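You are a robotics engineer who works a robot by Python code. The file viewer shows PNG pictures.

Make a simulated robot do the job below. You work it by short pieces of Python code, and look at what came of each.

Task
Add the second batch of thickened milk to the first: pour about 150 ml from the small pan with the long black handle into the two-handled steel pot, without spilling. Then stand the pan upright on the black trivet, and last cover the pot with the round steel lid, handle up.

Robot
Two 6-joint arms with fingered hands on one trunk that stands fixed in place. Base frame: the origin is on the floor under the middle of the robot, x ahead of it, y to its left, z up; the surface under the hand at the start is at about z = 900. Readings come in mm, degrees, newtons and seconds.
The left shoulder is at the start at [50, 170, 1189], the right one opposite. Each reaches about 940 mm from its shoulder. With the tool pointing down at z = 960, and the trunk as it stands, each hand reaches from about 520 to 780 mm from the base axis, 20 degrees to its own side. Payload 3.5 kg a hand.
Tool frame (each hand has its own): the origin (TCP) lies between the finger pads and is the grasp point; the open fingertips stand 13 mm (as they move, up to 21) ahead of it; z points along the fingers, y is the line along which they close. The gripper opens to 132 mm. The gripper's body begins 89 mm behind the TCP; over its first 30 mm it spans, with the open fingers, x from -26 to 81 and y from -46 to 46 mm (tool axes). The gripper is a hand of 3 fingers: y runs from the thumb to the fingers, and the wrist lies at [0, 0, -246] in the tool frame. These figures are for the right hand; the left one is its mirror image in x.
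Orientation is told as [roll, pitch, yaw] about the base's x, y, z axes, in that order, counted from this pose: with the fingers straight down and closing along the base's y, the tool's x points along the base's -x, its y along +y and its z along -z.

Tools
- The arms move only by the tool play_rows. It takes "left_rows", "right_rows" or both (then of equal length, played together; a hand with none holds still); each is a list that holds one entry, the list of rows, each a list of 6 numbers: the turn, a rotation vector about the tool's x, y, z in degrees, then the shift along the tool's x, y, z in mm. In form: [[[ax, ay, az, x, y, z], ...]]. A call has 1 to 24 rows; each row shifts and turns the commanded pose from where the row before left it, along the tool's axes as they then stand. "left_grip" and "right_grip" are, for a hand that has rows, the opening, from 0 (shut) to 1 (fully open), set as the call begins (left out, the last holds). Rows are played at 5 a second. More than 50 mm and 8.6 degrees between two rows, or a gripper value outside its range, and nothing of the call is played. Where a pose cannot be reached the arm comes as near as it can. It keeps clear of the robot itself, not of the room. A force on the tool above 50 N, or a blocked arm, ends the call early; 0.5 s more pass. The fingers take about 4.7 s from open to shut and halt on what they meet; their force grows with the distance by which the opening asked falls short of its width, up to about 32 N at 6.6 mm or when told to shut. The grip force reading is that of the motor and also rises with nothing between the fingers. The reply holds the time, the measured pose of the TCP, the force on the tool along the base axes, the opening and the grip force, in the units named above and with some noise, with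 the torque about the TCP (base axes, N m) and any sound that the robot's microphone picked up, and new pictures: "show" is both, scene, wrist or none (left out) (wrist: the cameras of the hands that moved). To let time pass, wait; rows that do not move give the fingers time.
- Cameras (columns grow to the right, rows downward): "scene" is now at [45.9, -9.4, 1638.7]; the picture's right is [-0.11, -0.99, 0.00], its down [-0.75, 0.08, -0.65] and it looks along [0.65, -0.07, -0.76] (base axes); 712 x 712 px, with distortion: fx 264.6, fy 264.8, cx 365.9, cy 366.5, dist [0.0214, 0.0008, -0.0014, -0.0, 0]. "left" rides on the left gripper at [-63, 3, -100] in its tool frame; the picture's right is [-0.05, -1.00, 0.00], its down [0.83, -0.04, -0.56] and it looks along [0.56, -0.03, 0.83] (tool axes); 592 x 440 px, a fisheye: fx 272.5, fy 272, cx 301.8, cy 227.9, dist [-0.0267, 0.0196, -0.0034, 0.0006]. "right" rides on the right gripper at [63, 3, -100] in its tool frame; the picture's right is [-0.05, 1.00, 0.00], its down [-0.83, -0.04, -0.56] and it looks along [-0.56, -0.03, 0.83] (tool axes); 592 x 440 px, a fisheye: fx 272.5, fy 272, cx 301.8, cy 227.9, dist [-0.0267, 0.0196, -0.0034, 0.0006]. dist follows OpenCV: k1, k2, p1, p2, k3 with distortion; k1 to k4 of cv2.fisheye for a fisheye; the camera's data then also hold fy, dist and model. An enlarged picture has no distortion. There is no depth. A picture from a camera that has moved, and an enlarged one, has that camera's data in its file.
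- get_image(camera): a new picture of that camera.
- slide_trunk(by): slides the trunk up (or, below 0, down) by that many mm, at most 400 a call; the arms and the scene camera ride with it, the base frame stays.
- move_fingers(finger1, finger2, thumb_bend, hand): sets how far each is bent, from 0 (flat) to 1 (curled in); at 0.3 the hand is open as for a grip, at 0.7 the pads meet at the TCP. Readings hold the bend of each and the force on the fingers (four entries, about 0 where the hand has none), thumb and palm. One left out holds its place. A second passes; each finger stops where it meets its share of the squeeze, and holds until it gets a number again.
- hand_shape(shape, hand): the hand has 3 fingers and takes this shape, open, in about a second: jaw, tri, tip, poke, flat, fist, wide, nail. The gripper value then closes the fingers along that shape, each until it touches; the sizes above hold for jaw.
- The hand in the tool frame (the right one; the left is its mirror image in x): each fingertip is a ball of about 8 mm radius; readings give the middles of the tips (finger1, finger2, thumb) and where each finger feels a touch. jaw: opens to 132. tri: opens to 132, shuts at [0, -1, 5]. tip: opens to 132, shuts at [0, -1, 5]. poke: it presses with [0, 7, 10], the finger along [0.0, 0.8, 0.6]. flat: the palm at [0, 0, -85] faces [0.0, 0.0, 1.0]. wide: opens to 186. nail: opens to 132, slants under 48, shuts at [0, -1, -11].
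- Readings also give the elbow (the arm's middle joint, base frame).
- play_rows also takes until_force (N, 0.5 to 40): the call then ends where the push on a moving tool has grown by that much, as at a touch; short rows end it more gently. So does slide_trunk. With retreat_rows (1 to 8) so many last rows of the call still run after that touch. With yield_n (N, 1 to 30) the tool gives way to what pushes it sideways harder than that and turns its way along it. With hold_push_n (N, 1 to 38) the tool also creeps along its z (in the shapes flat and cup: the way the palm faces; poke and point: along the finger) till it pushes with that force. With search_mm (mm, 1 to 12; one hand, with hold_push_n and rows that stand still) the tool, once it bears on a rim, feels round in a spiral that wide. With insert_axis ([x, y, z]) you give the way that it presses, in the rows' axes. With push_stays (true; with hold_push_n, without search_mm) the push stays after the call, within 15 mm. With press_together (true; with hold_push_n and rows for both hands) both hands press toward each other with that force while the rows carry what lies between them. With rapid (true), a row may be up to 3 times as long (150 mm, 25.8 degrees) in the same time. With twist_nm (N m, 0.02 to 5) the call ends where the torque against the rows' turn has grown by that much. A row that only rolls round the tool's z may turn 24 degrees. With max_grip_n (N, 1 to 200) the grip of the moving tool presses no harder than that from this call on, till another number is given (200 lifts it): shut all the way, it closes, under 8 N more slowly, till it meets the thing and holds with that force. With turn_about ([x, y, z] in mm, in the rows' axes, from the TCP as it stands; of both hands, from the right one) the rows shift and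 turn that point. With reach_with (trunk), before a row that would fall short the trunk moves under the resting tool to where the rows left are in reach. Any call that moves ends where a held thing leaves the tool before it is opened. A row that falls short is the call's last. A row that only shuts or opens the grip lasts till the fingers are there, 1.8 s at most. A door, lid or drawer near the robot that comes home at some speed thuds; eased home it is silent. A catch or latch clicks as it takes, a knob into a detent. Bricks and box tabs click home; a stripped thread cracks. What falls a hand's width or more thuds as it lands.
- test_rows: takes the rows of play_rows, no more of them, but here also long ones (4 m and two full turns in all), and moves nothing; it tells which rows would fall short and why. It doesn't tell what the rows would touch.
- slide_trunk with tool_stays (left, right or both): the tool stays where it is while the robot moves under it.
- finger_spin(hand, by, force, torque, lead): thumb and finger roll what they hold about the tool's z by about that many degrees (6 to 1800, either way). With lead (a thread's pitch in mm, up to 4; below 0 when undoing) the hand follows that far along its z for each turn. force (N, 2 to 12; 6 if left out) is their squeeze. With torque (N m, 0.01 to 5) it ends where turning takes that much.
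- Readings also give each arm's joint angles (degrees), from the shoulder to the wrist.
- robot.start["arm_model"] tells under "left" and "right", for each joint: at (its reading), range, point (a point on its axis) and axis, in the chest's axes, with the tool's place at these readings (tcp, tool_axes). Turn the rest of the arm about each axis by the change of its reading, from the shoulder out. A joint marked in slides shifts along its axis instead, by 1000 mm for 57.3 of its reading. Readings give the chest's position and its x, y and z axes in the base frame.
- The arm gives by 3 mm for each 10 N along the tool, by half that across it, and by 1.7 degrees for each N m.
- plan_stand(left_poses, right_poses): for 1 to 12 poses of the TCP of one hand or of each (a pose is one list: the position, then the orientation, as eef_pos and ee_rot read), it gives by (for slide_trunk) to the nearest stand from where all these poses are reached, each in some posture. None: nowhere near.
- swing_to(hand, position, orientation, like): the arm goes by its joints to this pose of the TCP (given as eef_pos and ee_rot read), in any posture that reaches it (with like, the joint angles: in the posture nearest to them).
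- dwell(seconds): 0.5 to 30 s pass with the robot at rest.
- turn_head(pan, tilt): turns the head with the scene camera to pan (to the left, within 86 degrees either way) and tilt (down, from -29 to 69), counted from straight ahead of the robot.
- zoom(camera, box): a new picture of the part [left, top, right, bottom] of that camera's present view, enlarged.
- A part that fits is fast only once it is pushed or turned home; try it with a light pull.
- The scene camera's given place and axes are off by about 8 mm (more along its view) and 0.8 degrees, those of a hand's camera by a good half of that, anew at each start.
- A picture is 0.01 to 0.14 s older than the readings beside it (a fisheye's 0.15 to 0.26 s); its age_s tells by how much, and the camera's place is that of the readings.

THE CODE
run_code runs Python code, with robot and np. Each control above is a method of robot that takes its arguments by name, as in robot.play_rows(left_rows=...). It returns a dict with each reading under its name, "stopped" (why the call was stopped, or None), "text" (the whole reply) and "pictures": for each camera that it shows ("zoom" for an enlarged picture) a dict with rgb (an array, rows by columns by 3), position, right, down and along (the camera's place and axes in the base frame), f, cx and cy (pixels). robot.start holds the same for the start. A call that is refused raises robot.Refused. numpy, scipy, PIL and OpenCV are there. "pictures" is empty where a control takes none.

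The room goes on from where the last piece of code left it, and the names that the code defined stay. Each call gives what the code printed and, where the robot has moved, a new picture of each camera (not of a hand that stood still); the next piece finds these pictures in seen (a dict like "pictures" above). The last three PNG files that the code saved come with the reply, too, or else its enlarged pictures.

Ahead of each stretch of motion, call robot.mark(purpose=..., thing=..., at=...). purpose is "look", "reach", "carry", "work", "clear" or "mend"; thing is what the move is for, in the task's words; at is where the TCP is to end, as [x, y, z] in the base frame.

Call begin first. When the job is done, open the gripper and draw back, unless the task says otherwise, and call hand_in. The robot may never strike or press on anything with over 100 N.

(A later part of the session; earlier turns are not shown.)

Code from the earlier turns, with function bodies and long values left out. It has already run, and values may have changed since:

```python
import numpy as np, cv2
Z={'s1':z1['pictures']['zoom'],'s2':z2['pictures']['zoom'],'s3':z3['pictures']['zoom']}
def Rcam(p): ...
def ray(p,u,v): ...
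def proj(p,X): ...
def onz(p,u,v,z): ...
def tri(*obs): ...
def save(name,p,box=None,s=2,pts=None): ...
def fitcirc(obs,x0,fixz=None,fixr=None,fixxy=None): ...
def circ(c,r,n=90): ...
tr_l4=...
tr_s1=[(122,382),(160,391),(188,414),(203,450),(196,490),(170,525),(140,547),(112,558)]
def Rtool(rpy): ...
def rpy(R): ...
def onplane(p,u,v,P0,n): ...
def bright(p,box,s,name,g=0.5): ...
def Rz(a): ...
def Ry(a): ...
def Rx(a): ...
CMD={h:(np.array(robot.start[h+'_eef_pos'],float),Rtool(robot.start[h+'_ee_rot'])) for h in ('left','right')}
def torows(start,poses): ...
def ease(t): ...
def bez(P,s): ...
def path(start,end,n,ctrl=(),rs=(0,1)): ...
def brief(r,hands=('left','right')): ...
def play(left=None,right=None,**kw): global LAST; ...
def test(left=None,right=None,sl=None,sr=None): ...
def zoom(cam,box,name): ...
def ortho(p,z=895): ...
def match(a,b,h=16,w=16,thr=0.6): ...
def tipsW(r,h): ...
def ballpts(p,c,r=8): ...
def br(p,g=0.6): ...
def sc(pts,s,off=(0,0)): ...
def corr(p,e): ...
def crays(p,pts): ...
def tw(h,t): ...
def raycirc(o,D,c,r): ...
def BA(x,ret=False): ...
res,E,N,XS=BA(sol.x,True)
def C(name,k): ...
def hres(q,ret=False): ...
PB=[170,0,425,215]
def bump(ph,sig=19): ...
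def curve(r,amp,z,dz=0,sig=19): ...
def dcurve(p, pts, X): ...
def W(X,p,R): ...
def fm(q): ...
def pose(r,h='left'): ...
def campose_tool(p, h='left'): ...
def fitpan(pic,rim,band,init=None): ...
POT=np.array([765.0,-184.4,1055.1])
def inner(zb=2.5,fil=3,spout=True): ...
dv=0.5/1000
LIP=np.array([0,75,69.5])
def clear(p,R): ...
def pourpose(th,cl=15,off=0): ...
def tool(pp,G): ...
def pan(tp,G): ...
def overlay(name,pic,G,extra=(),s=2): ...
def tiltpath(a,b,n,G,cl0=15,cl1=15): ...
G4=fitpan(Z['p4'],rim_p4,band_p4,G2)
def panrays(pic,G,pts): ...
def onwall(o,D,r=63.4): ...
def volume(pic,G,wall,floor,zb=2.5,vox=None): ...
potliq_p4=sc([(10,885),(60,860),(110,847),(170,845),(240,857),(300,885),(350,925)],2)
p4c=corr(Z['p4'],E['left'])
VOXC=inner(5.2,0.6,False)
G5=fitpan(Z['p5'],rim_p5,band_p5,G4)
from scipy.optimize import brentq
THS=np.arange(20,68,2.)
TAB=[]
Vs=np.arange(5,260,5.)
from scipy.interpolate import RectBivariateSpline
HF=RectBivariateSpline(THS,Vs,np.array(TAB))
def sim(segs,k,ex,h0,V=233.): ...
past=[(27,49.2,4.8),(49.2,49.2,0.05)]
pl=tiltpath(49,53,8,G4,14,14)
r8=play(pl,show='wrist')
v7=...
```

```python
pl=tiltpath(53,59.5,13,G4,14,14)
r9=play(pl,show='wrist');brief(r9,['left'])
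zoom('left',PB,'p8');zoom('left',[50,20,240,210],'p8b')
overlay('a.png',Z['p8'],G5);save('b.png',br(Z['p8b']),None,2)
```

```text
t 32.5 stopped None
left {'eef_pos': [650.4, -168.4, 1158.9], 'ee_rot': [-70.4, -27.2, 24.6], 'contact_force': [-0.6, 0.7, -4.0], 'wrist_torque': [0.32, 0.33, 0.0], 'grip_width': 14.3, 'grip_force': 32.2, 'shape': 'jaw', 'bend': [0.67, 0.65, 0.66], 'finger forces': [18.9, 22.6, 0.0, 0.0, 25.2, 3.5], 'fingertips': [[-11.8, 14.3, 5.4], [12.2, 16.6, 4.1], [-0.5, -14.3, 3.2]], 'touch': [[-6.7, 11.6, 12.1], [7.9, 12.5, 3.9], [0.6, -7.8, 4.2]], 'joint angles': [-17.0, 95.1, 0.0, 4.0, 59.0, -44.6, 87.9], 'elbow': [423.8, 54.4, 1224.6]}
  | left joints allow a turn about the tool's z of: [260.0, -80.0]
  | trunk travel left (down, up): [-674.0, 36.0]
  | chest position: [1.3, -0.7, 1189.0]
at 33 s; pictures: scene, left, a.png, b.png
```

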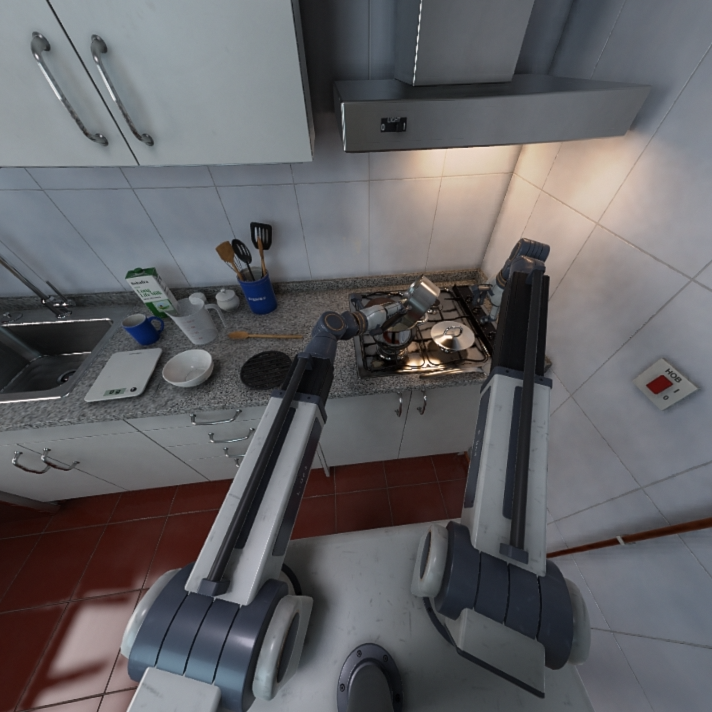

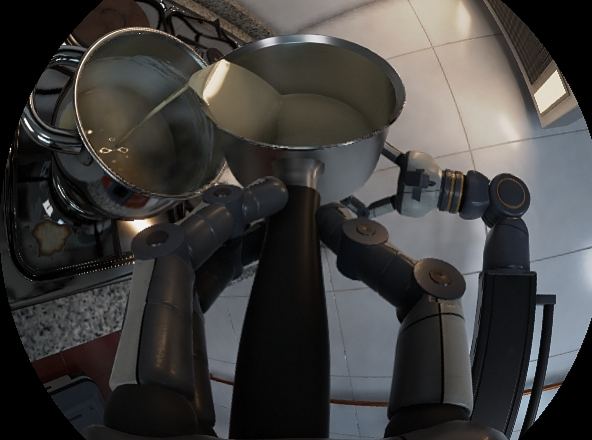

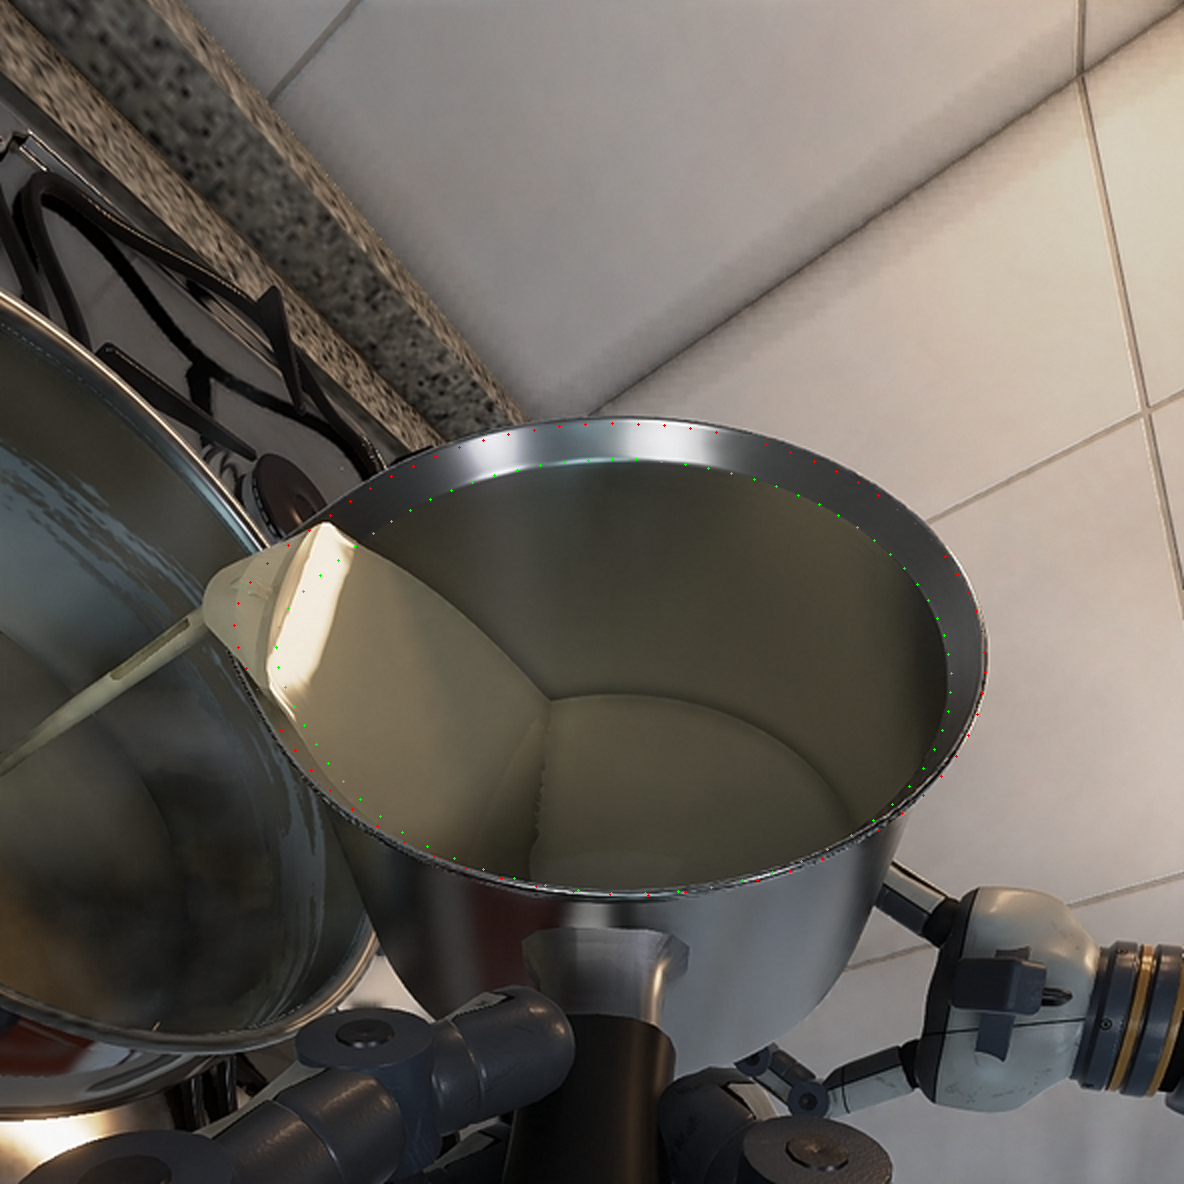

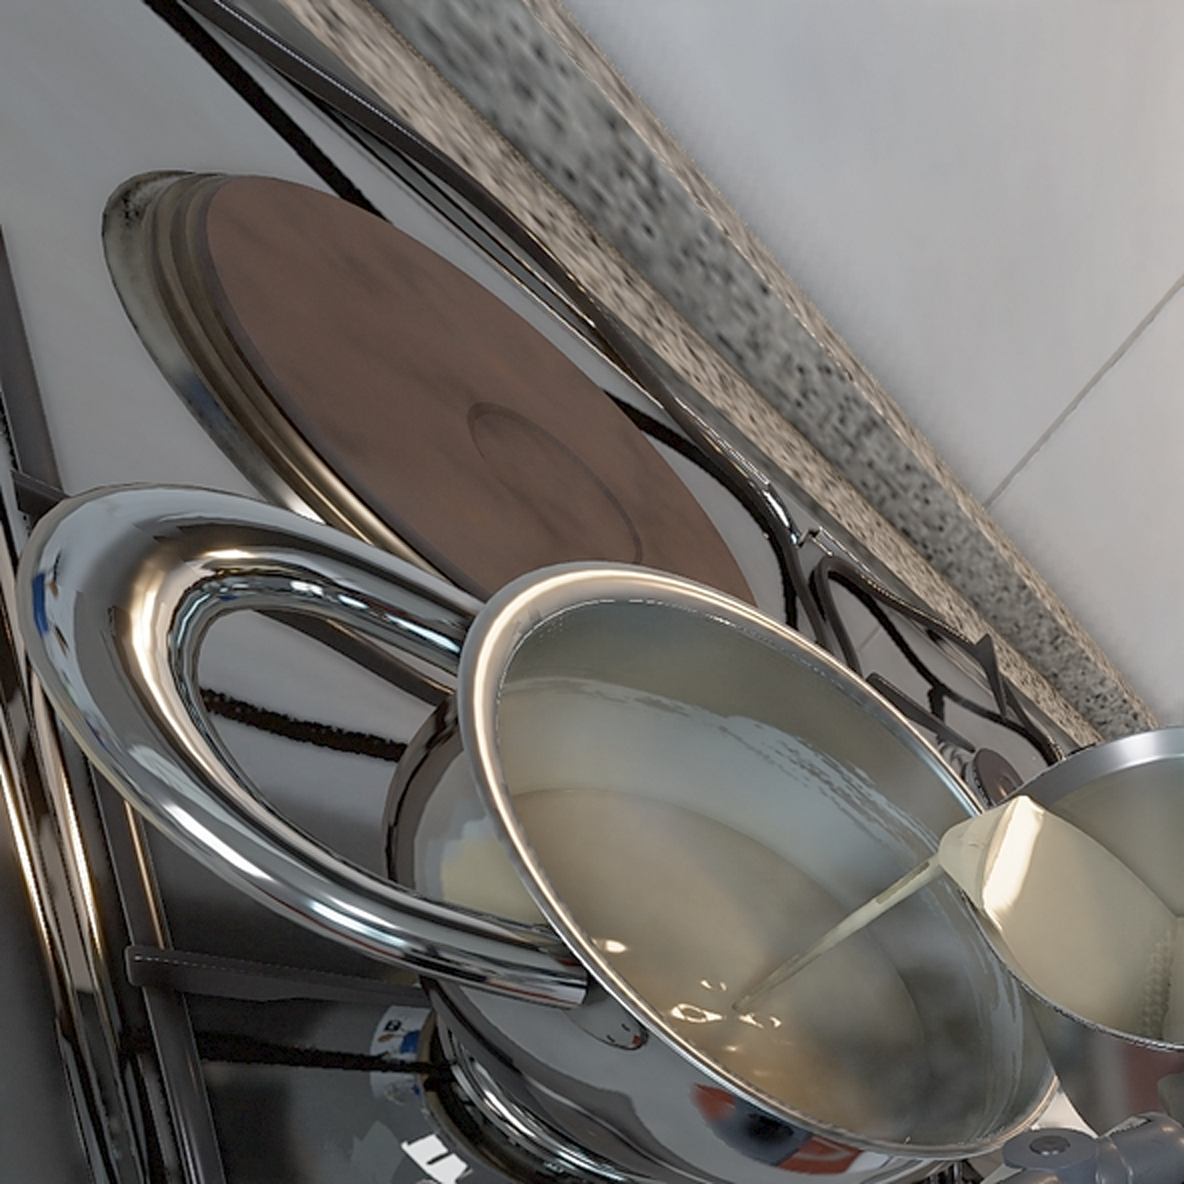

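```python
rim_p8=sc([(620,415),(520,425),(430,451),(360,485),(280,732),(330,794),(400,843),(500,885),(620,901),(720,893),(810,867),(890,821),(955,756),(982,705),(989,648),(969,581),(920,516),(850,470),(770,437),(700,421)],2)
band_p8=sc([(615,460),(530,468),(450,492),(720,470),(800,499),(870,542),(925,600),(946,660)],2)
G8=fitpan(Z['p8'],rim_p8,band_p8,G5)
v8=volume(Z['p8'],G8,sc([(400,567),(450,603),(500,648),(545,693)],2),sc([(548,715),(542,780),(534,850)],2),5.2,VOXC)
for ex,h0 in ((1.5,2.5),(2.5,0),(2.5,5),(3.5,2.5)):
    k2=brentq(lambda k:sim([(52.9,52.9,.1),(52.9,59.6,2.6)],k,ex,h0,146.5)[-1]-np.mean(v8),1,900)
    print(ex,h0,round(k2),[np.round(sim([(59.6,59.6,T+0.45),(59.6,20,2.0)],k2,ex,h0,np.mean(v8))) for T in (0.4,0.8,1.2,1.6,2.0)])
```

```text
rms 0.43 change [-0.27  0.16  0.36 -0.1  -0.21  0.23] grip pt [1.51 1.45 6.48] tail [ 27.9    3.64 -85.35] world [ 717.85 -269.99 1121.18] [-59.4    0.12 -28.82]
tilt 59.4 n [-0.   -0.86  0.51] wall h [-16.59 -16.8  -16.93 -16.55]
floor h [-17.24 -16.99 -17.09] [22.95 22.73 22.92]
V [102.01  99.36]
1.5 2.5 17 [array([89., 85.]), array([84., 81.]), array([80., 77.]), array([77., 74.]), array([73., 72.])]
2.5 0 9 [array([89., 86.]), array([85., 82.]), array([81., 79.]), array([78., 76.]), array([76., 74.])]
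2.5 5 32 [array([91., 89.]), array([88., 86.]), array([85., 84.]), array([83., 82.]), array([81., 80.])]
3.5 2.5 15 [array([91., 89.]), array([88., 86.]), array([85., 84.]), array([83., 82.]), array([81., 80.])]
at 33 s; pictures: none, as the robot has not moved
```

```python
pl=[CMD['left']]*5+tiltpath(59.5,20,11,G4,14,20)
r10=play(pl+[pl[-1]]*8,show='wrist');brief(r10,['left'])
zoom('left',PB,'p9');zoom('left',[80,70,260,250],'p9b')
overlay('a.png',Z['p9'],G8);save('b.png',br(Z['p9b']),None,2)
```

```text
t 37.4 stopped None
left {'eef_pos': [634.8, -194.8, 1152.5], 'ee_rot': [-31.6, -54.3, -2.0], 'contact_force': [-0.6, -0.4, -5.2], 'mean force': [0.32, -0.19, -4.9], 'wrist_torque': [0.2, 0.36, 0.01], 'grip_width': 14.3, 'grip_force': 32.1, 'shape': 'jaw', 'bend': [0.67, 0.65, 0.66], 'finger forces': [15.5, 21.9, 0.1, 0.1, 27.1, 4.5], 'fingertips': [[-11.8, 14.3, 5.4], [12.2, 16.6, 4.1], [-0.5, -14.3, 3.2]], 'touch': [[-7.3, 11.4, 12.6], [7.9, 13.7, 4.1], [0.5, -9.2, 4.5]], 'joint angles': [-28.8, 100.4, 0.0, 3.7, 13.7, -41.3, 95.1], 'elbow': [381.0, -13.5, 1258.1]}
  | left joints allow a turn about the tool's z of: [260.0, -70.0]
  | trunk travel left (down, up): [-674.0, 36.0]
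  | chest position: [1.2, -0.8, 1189.0]
at 37 s; pictures: scene, left, a.png, b.png
```

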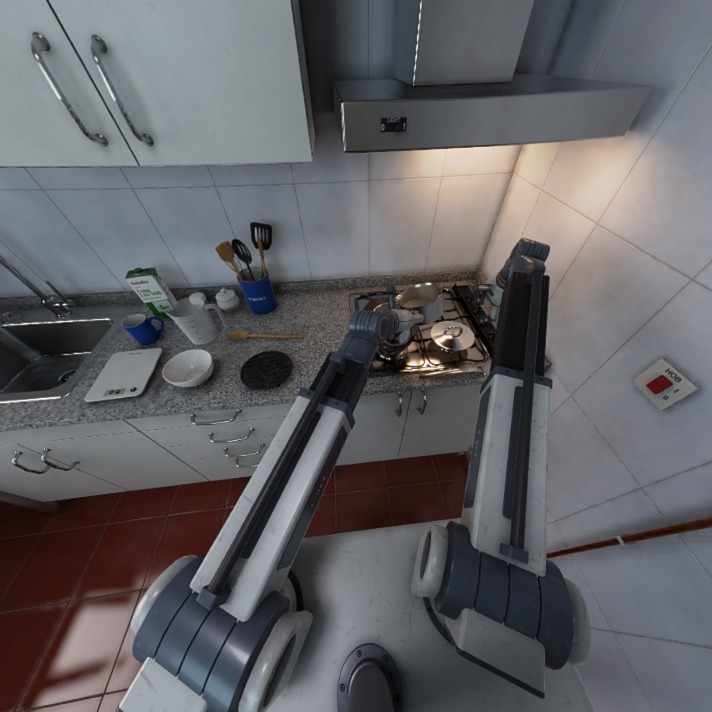

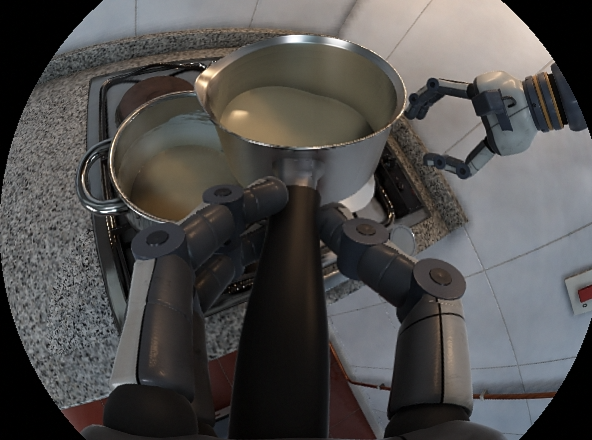

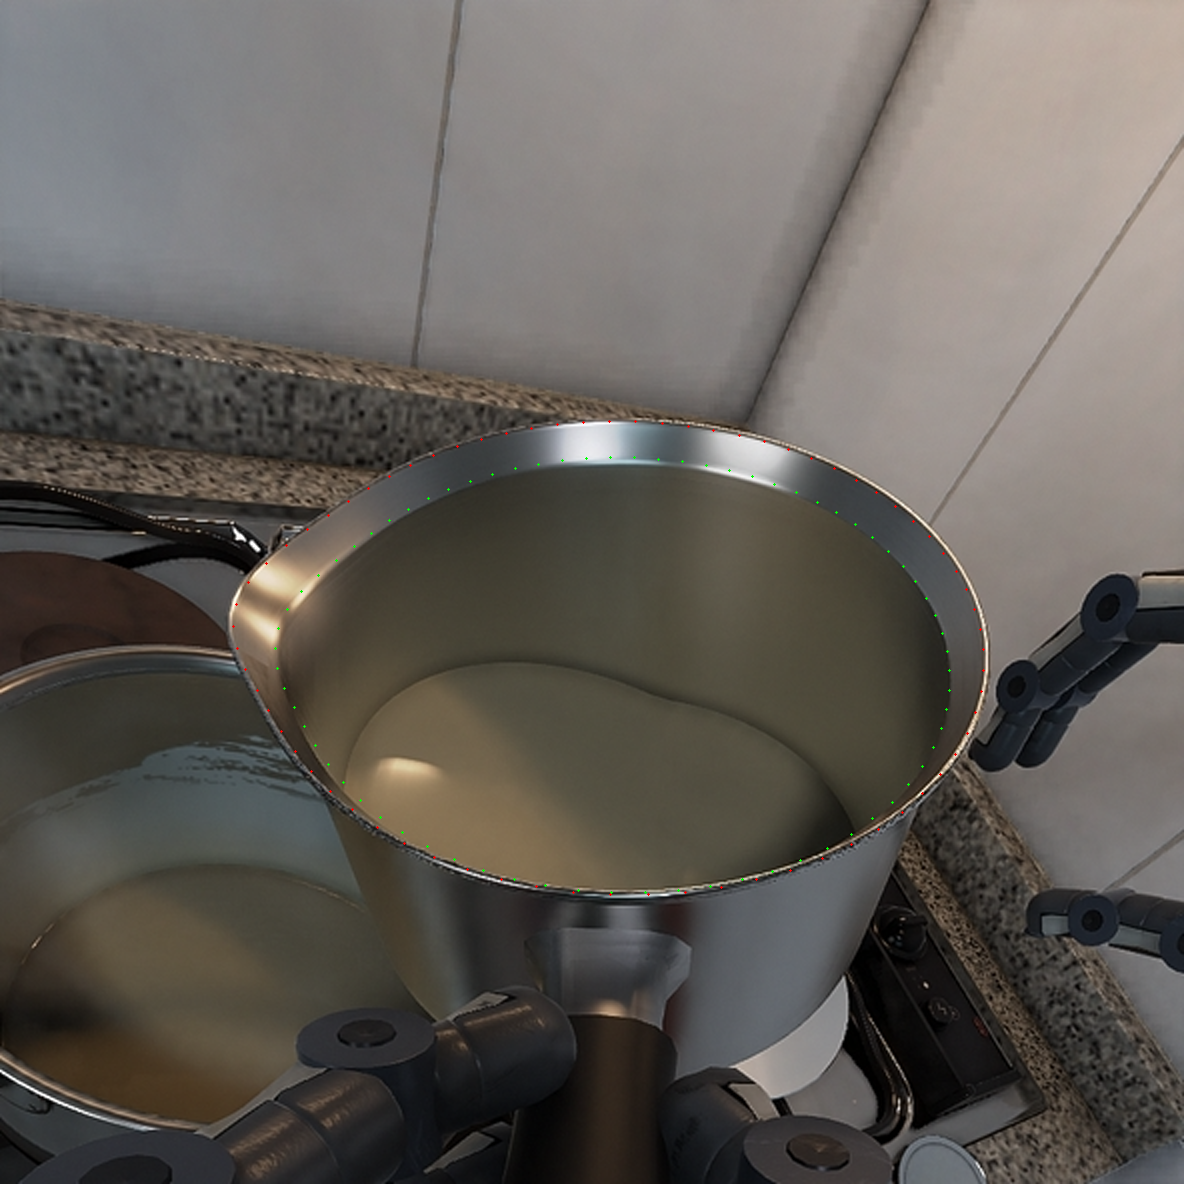

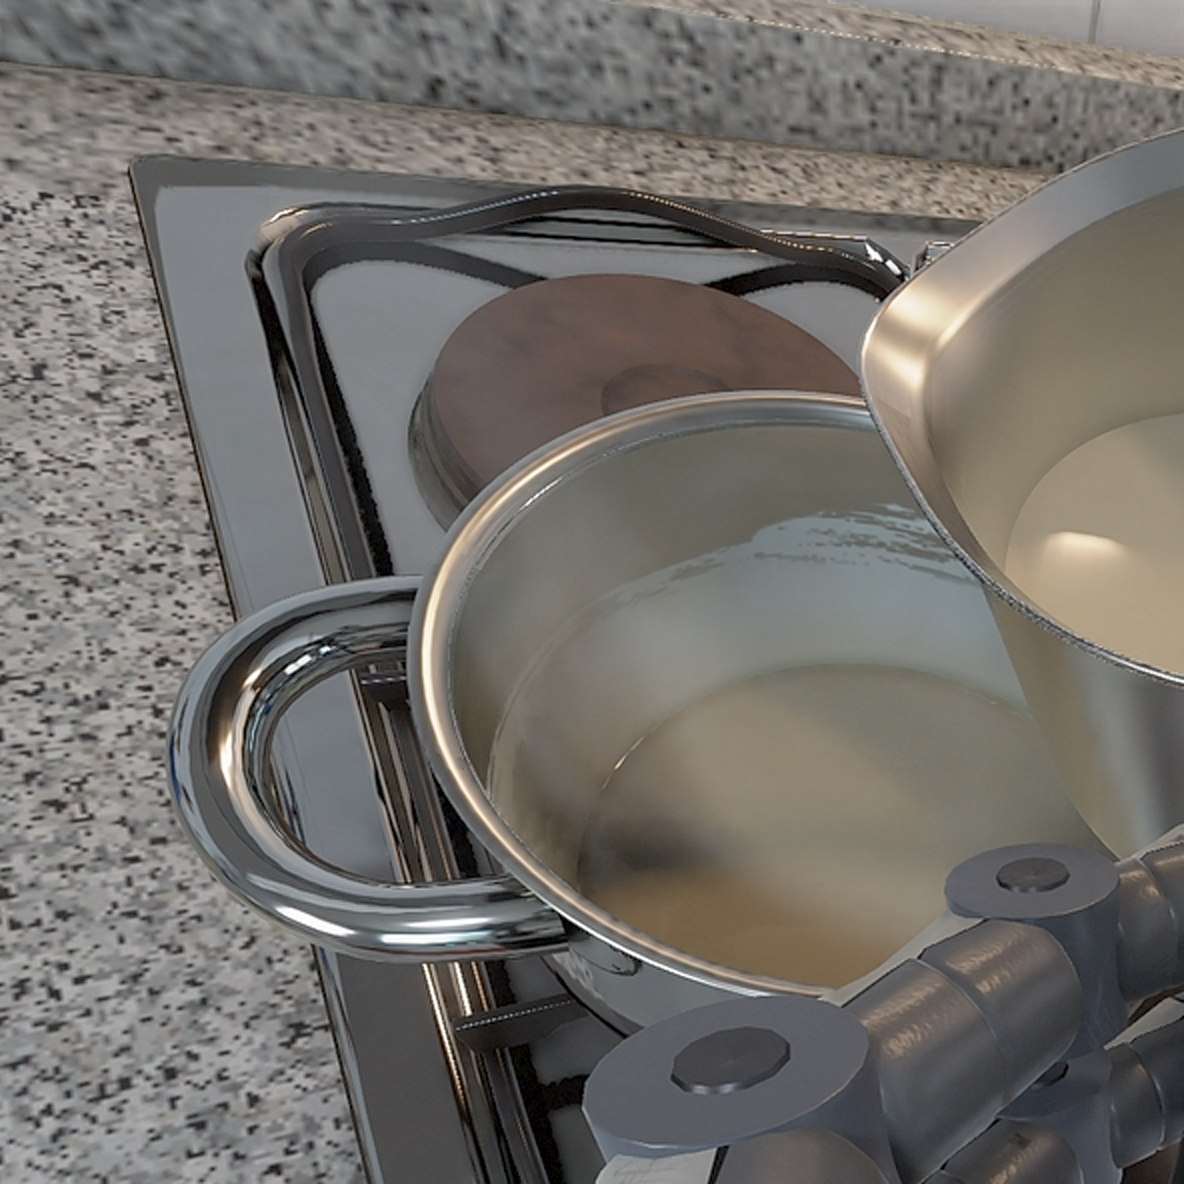

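```python
rim_p9=sc([(615,418),(520,428),(430,453),(340,500),(280,545),(243,578),(229,608),(227,633),(242,672),(280,734),(330,797),(400,845),(500,887),(620,902),(720,894),(810,868),(890,823),(955,759),(982,709),(989,652),(969,584),(920,519),(850,473),(770,440),(700,424)],2)
band_p9=sc([(615,463),(530,471),(450,494),(380,529),(720,473),(800,501),(870,545),(925,602),(947,662)],2)
G9=fitpan(Z['p9'],rim_p9,band_p9,G8)
volume(Z['p9'],G9,sc([(400,691),(450,669),(510,661),(570,668),(620,683),(655,695)],2),None,5.2,VOXC)
p9b=corr(Z['p9b'],E['left']);p8b=corr(Z['p8b'],E['left'])
pq=sc([(580,860),(595,800),(640,742),(700,697),(770,671),(850,663),(930,673),(1000,698)],2)
print('pot milk',fitcirc([(p9b,pq)],[765,-184,960,70],fixxy=POT[:2]),fitcirc([(p9b,pq)],[765,-184,960,70],fixxy=POT[:2],fixr=76),'before',fitcirc([(p4c,potliq_p4)],[765,-184,960,70],fixxy=POT[:2],fixr=73.9))
l4=C('l4',('left',0));t1=C('t1',('scene',1));m3=C('m3',('left',1));s1=C('s1',('scene',0))
print('trivet',fitcirc([(l4,tr_l4),(s1,tr_s1)],[700,250,905,80]))
c,r_,_=fitcirc([(l4,tr_l4),(s1,tr_s1)],[700,250,905,80])
save('a.png',br(t1),None,1.5,[circ(c,r_)]);save('b.png',br(m3),None,2,[circ(c,r_)]);save('c.png',br(l4),None,2,[circ(c,r_)])
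```

```text
rms 0.39 change [ 0.46  0.21 -1.13  0.08  0.37 -0.28] grip pt [1.22 2.1  5.36] tail [ 27.03   4.72 -86.63] world [ 719.31 -266.21 1093.18] [-20.11  -0.41 -29.55]
tilt 20.1 n [ 0.01 -0.34  0.94] wall h [9.41 9.33 9.43 9.17 8.81 9.49]
V [97.15]
pot milk (array([ 765. , -184.4,  968.9]), np.float64(74.7), 0.41) (array([ 765. , -184.4,  967.1]), 76, 0.55) before (array([ 765. , -184.4,  955.7]), 73.9, 0.75)
trivet (array([698.2, 279.1, 912.5]), np.float64(91.5), 1.09)
at 37 s; pictures: a.png, b.png, c.png
```

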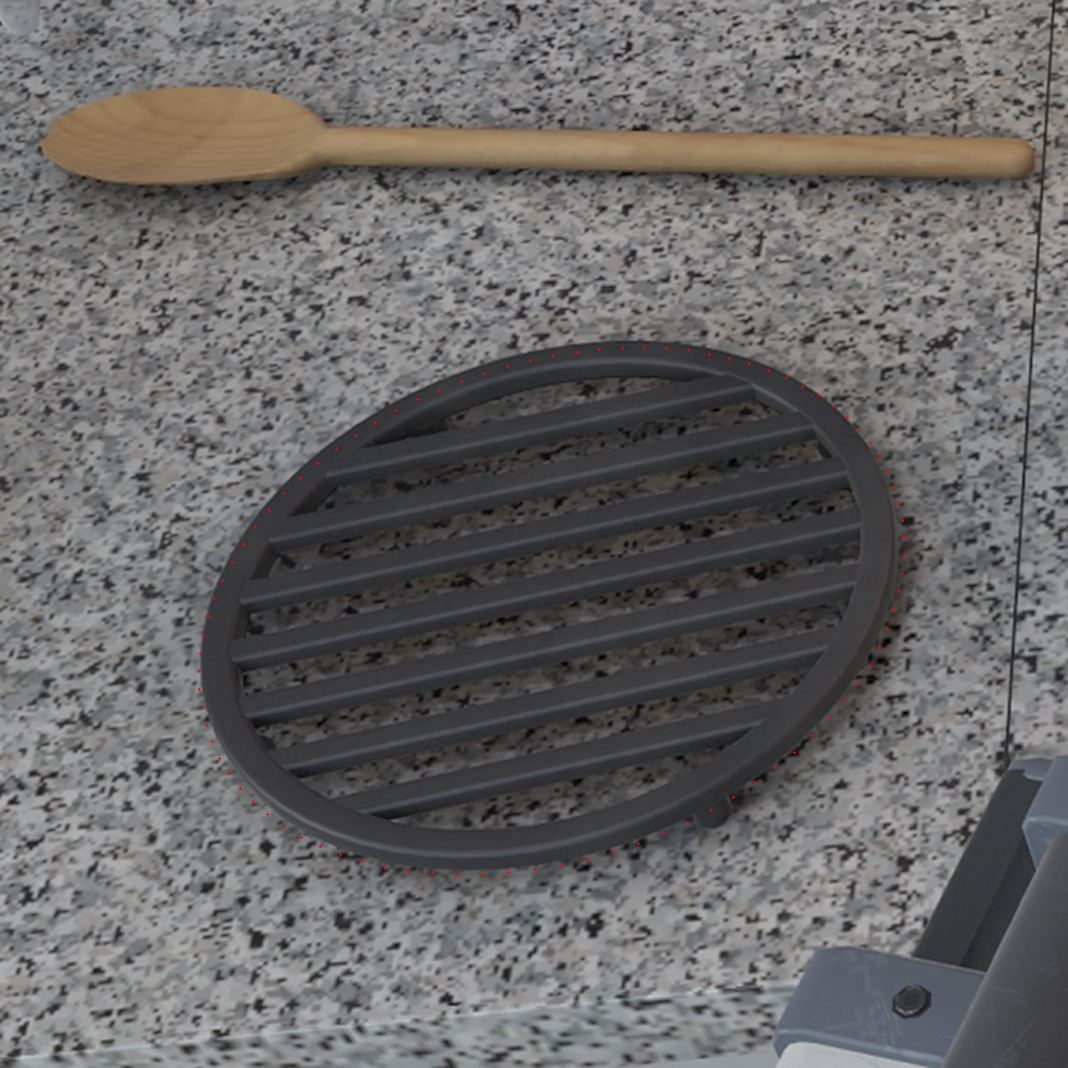

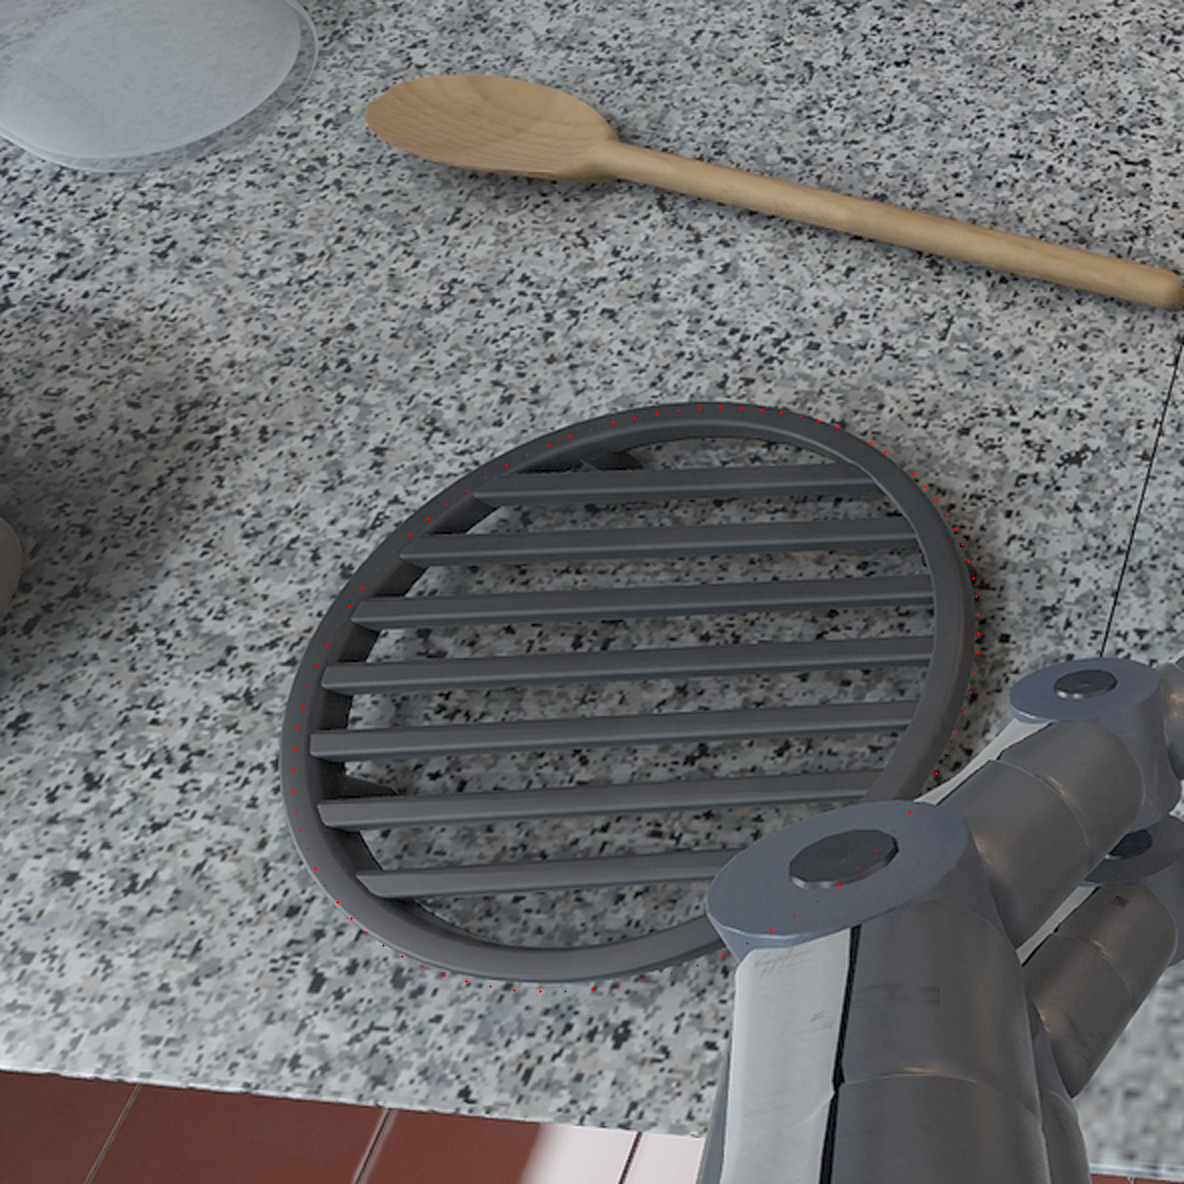

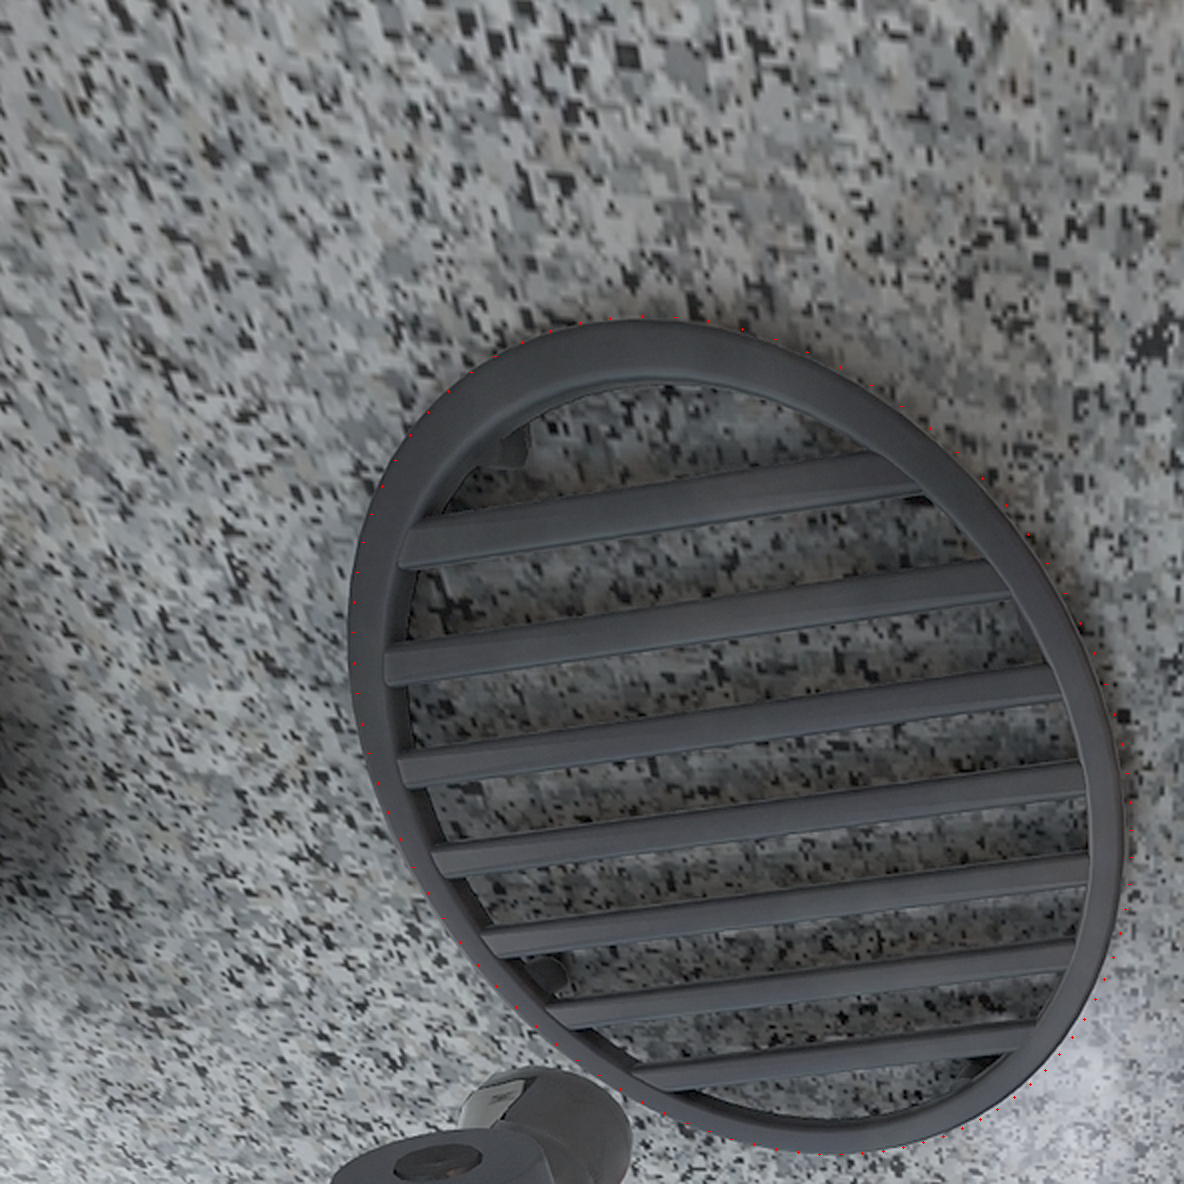

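```python
r11=robot.dwell(seconds=3);brief(r11,['left'])
zoom('left',PB,'p10');zoom('left',[210,70,380,160],'p10c');zoom('left',[115,125,235,235],'p10b')
o,D,n=panrays(Z['p8'],G8,sc([(620,694),(700,703),(780,738),(830,785)],2));print('film edge',onwall(o,D))
overlay('a.png',Z['p10'],G9);save('b.png',br(Z['p10c']),None,2);save('c.png',br(Z['p10b']),None,2)
```

```text
t 40.4 stopped None
left {'eef_pos': [634.8, -194.8, 1152.5], 'ee_rot': [-31.6, -54.3, -2.0], 'contact_force': [-1.0, 0.4, -4.6], 'mean force': [0.08, -0.05, -4.87], 'wrist_torque': [0.24, 0.39, -0.02], 'grip_width': 14.3, 'grip_force': 32.3, 'shape': 'jaw', 'bend': [0.67, 0.65, 0.66], 'finger forces': [15.4, 21.8, 0.0, 0.1, 27.0, 4.5], 'fingertips': [[-11.8, 14.3, 5.4], [12.2, 16.6, 4.1], [-0.5, -14.3, 3.2]], 'touch': [[-7.4, 12.2, 11.4], [7.8, 14.2, 3.9], [-0.4, -9.7, 4.2]], 'joint angles': [-28.8, 100.4, 0.0, 3.7, 13.7, -41.3, 95.1], 'elbow': [381.0, -13.5, 1258.1]}
  | trunk travel left (down, up): [-674.0, 36.0]
  | chest position: [1.2, -0.8, 1189.0]
film edge [[ 63.35   2.46   5.31]
 [ 59.82 -20.99   6.  ]
 [ 46.01 -43.62   6.46]
 [ 28.48 -56.64   6.39]]
at 40 s; pictures: scene, a.png, b.png, c.png
```

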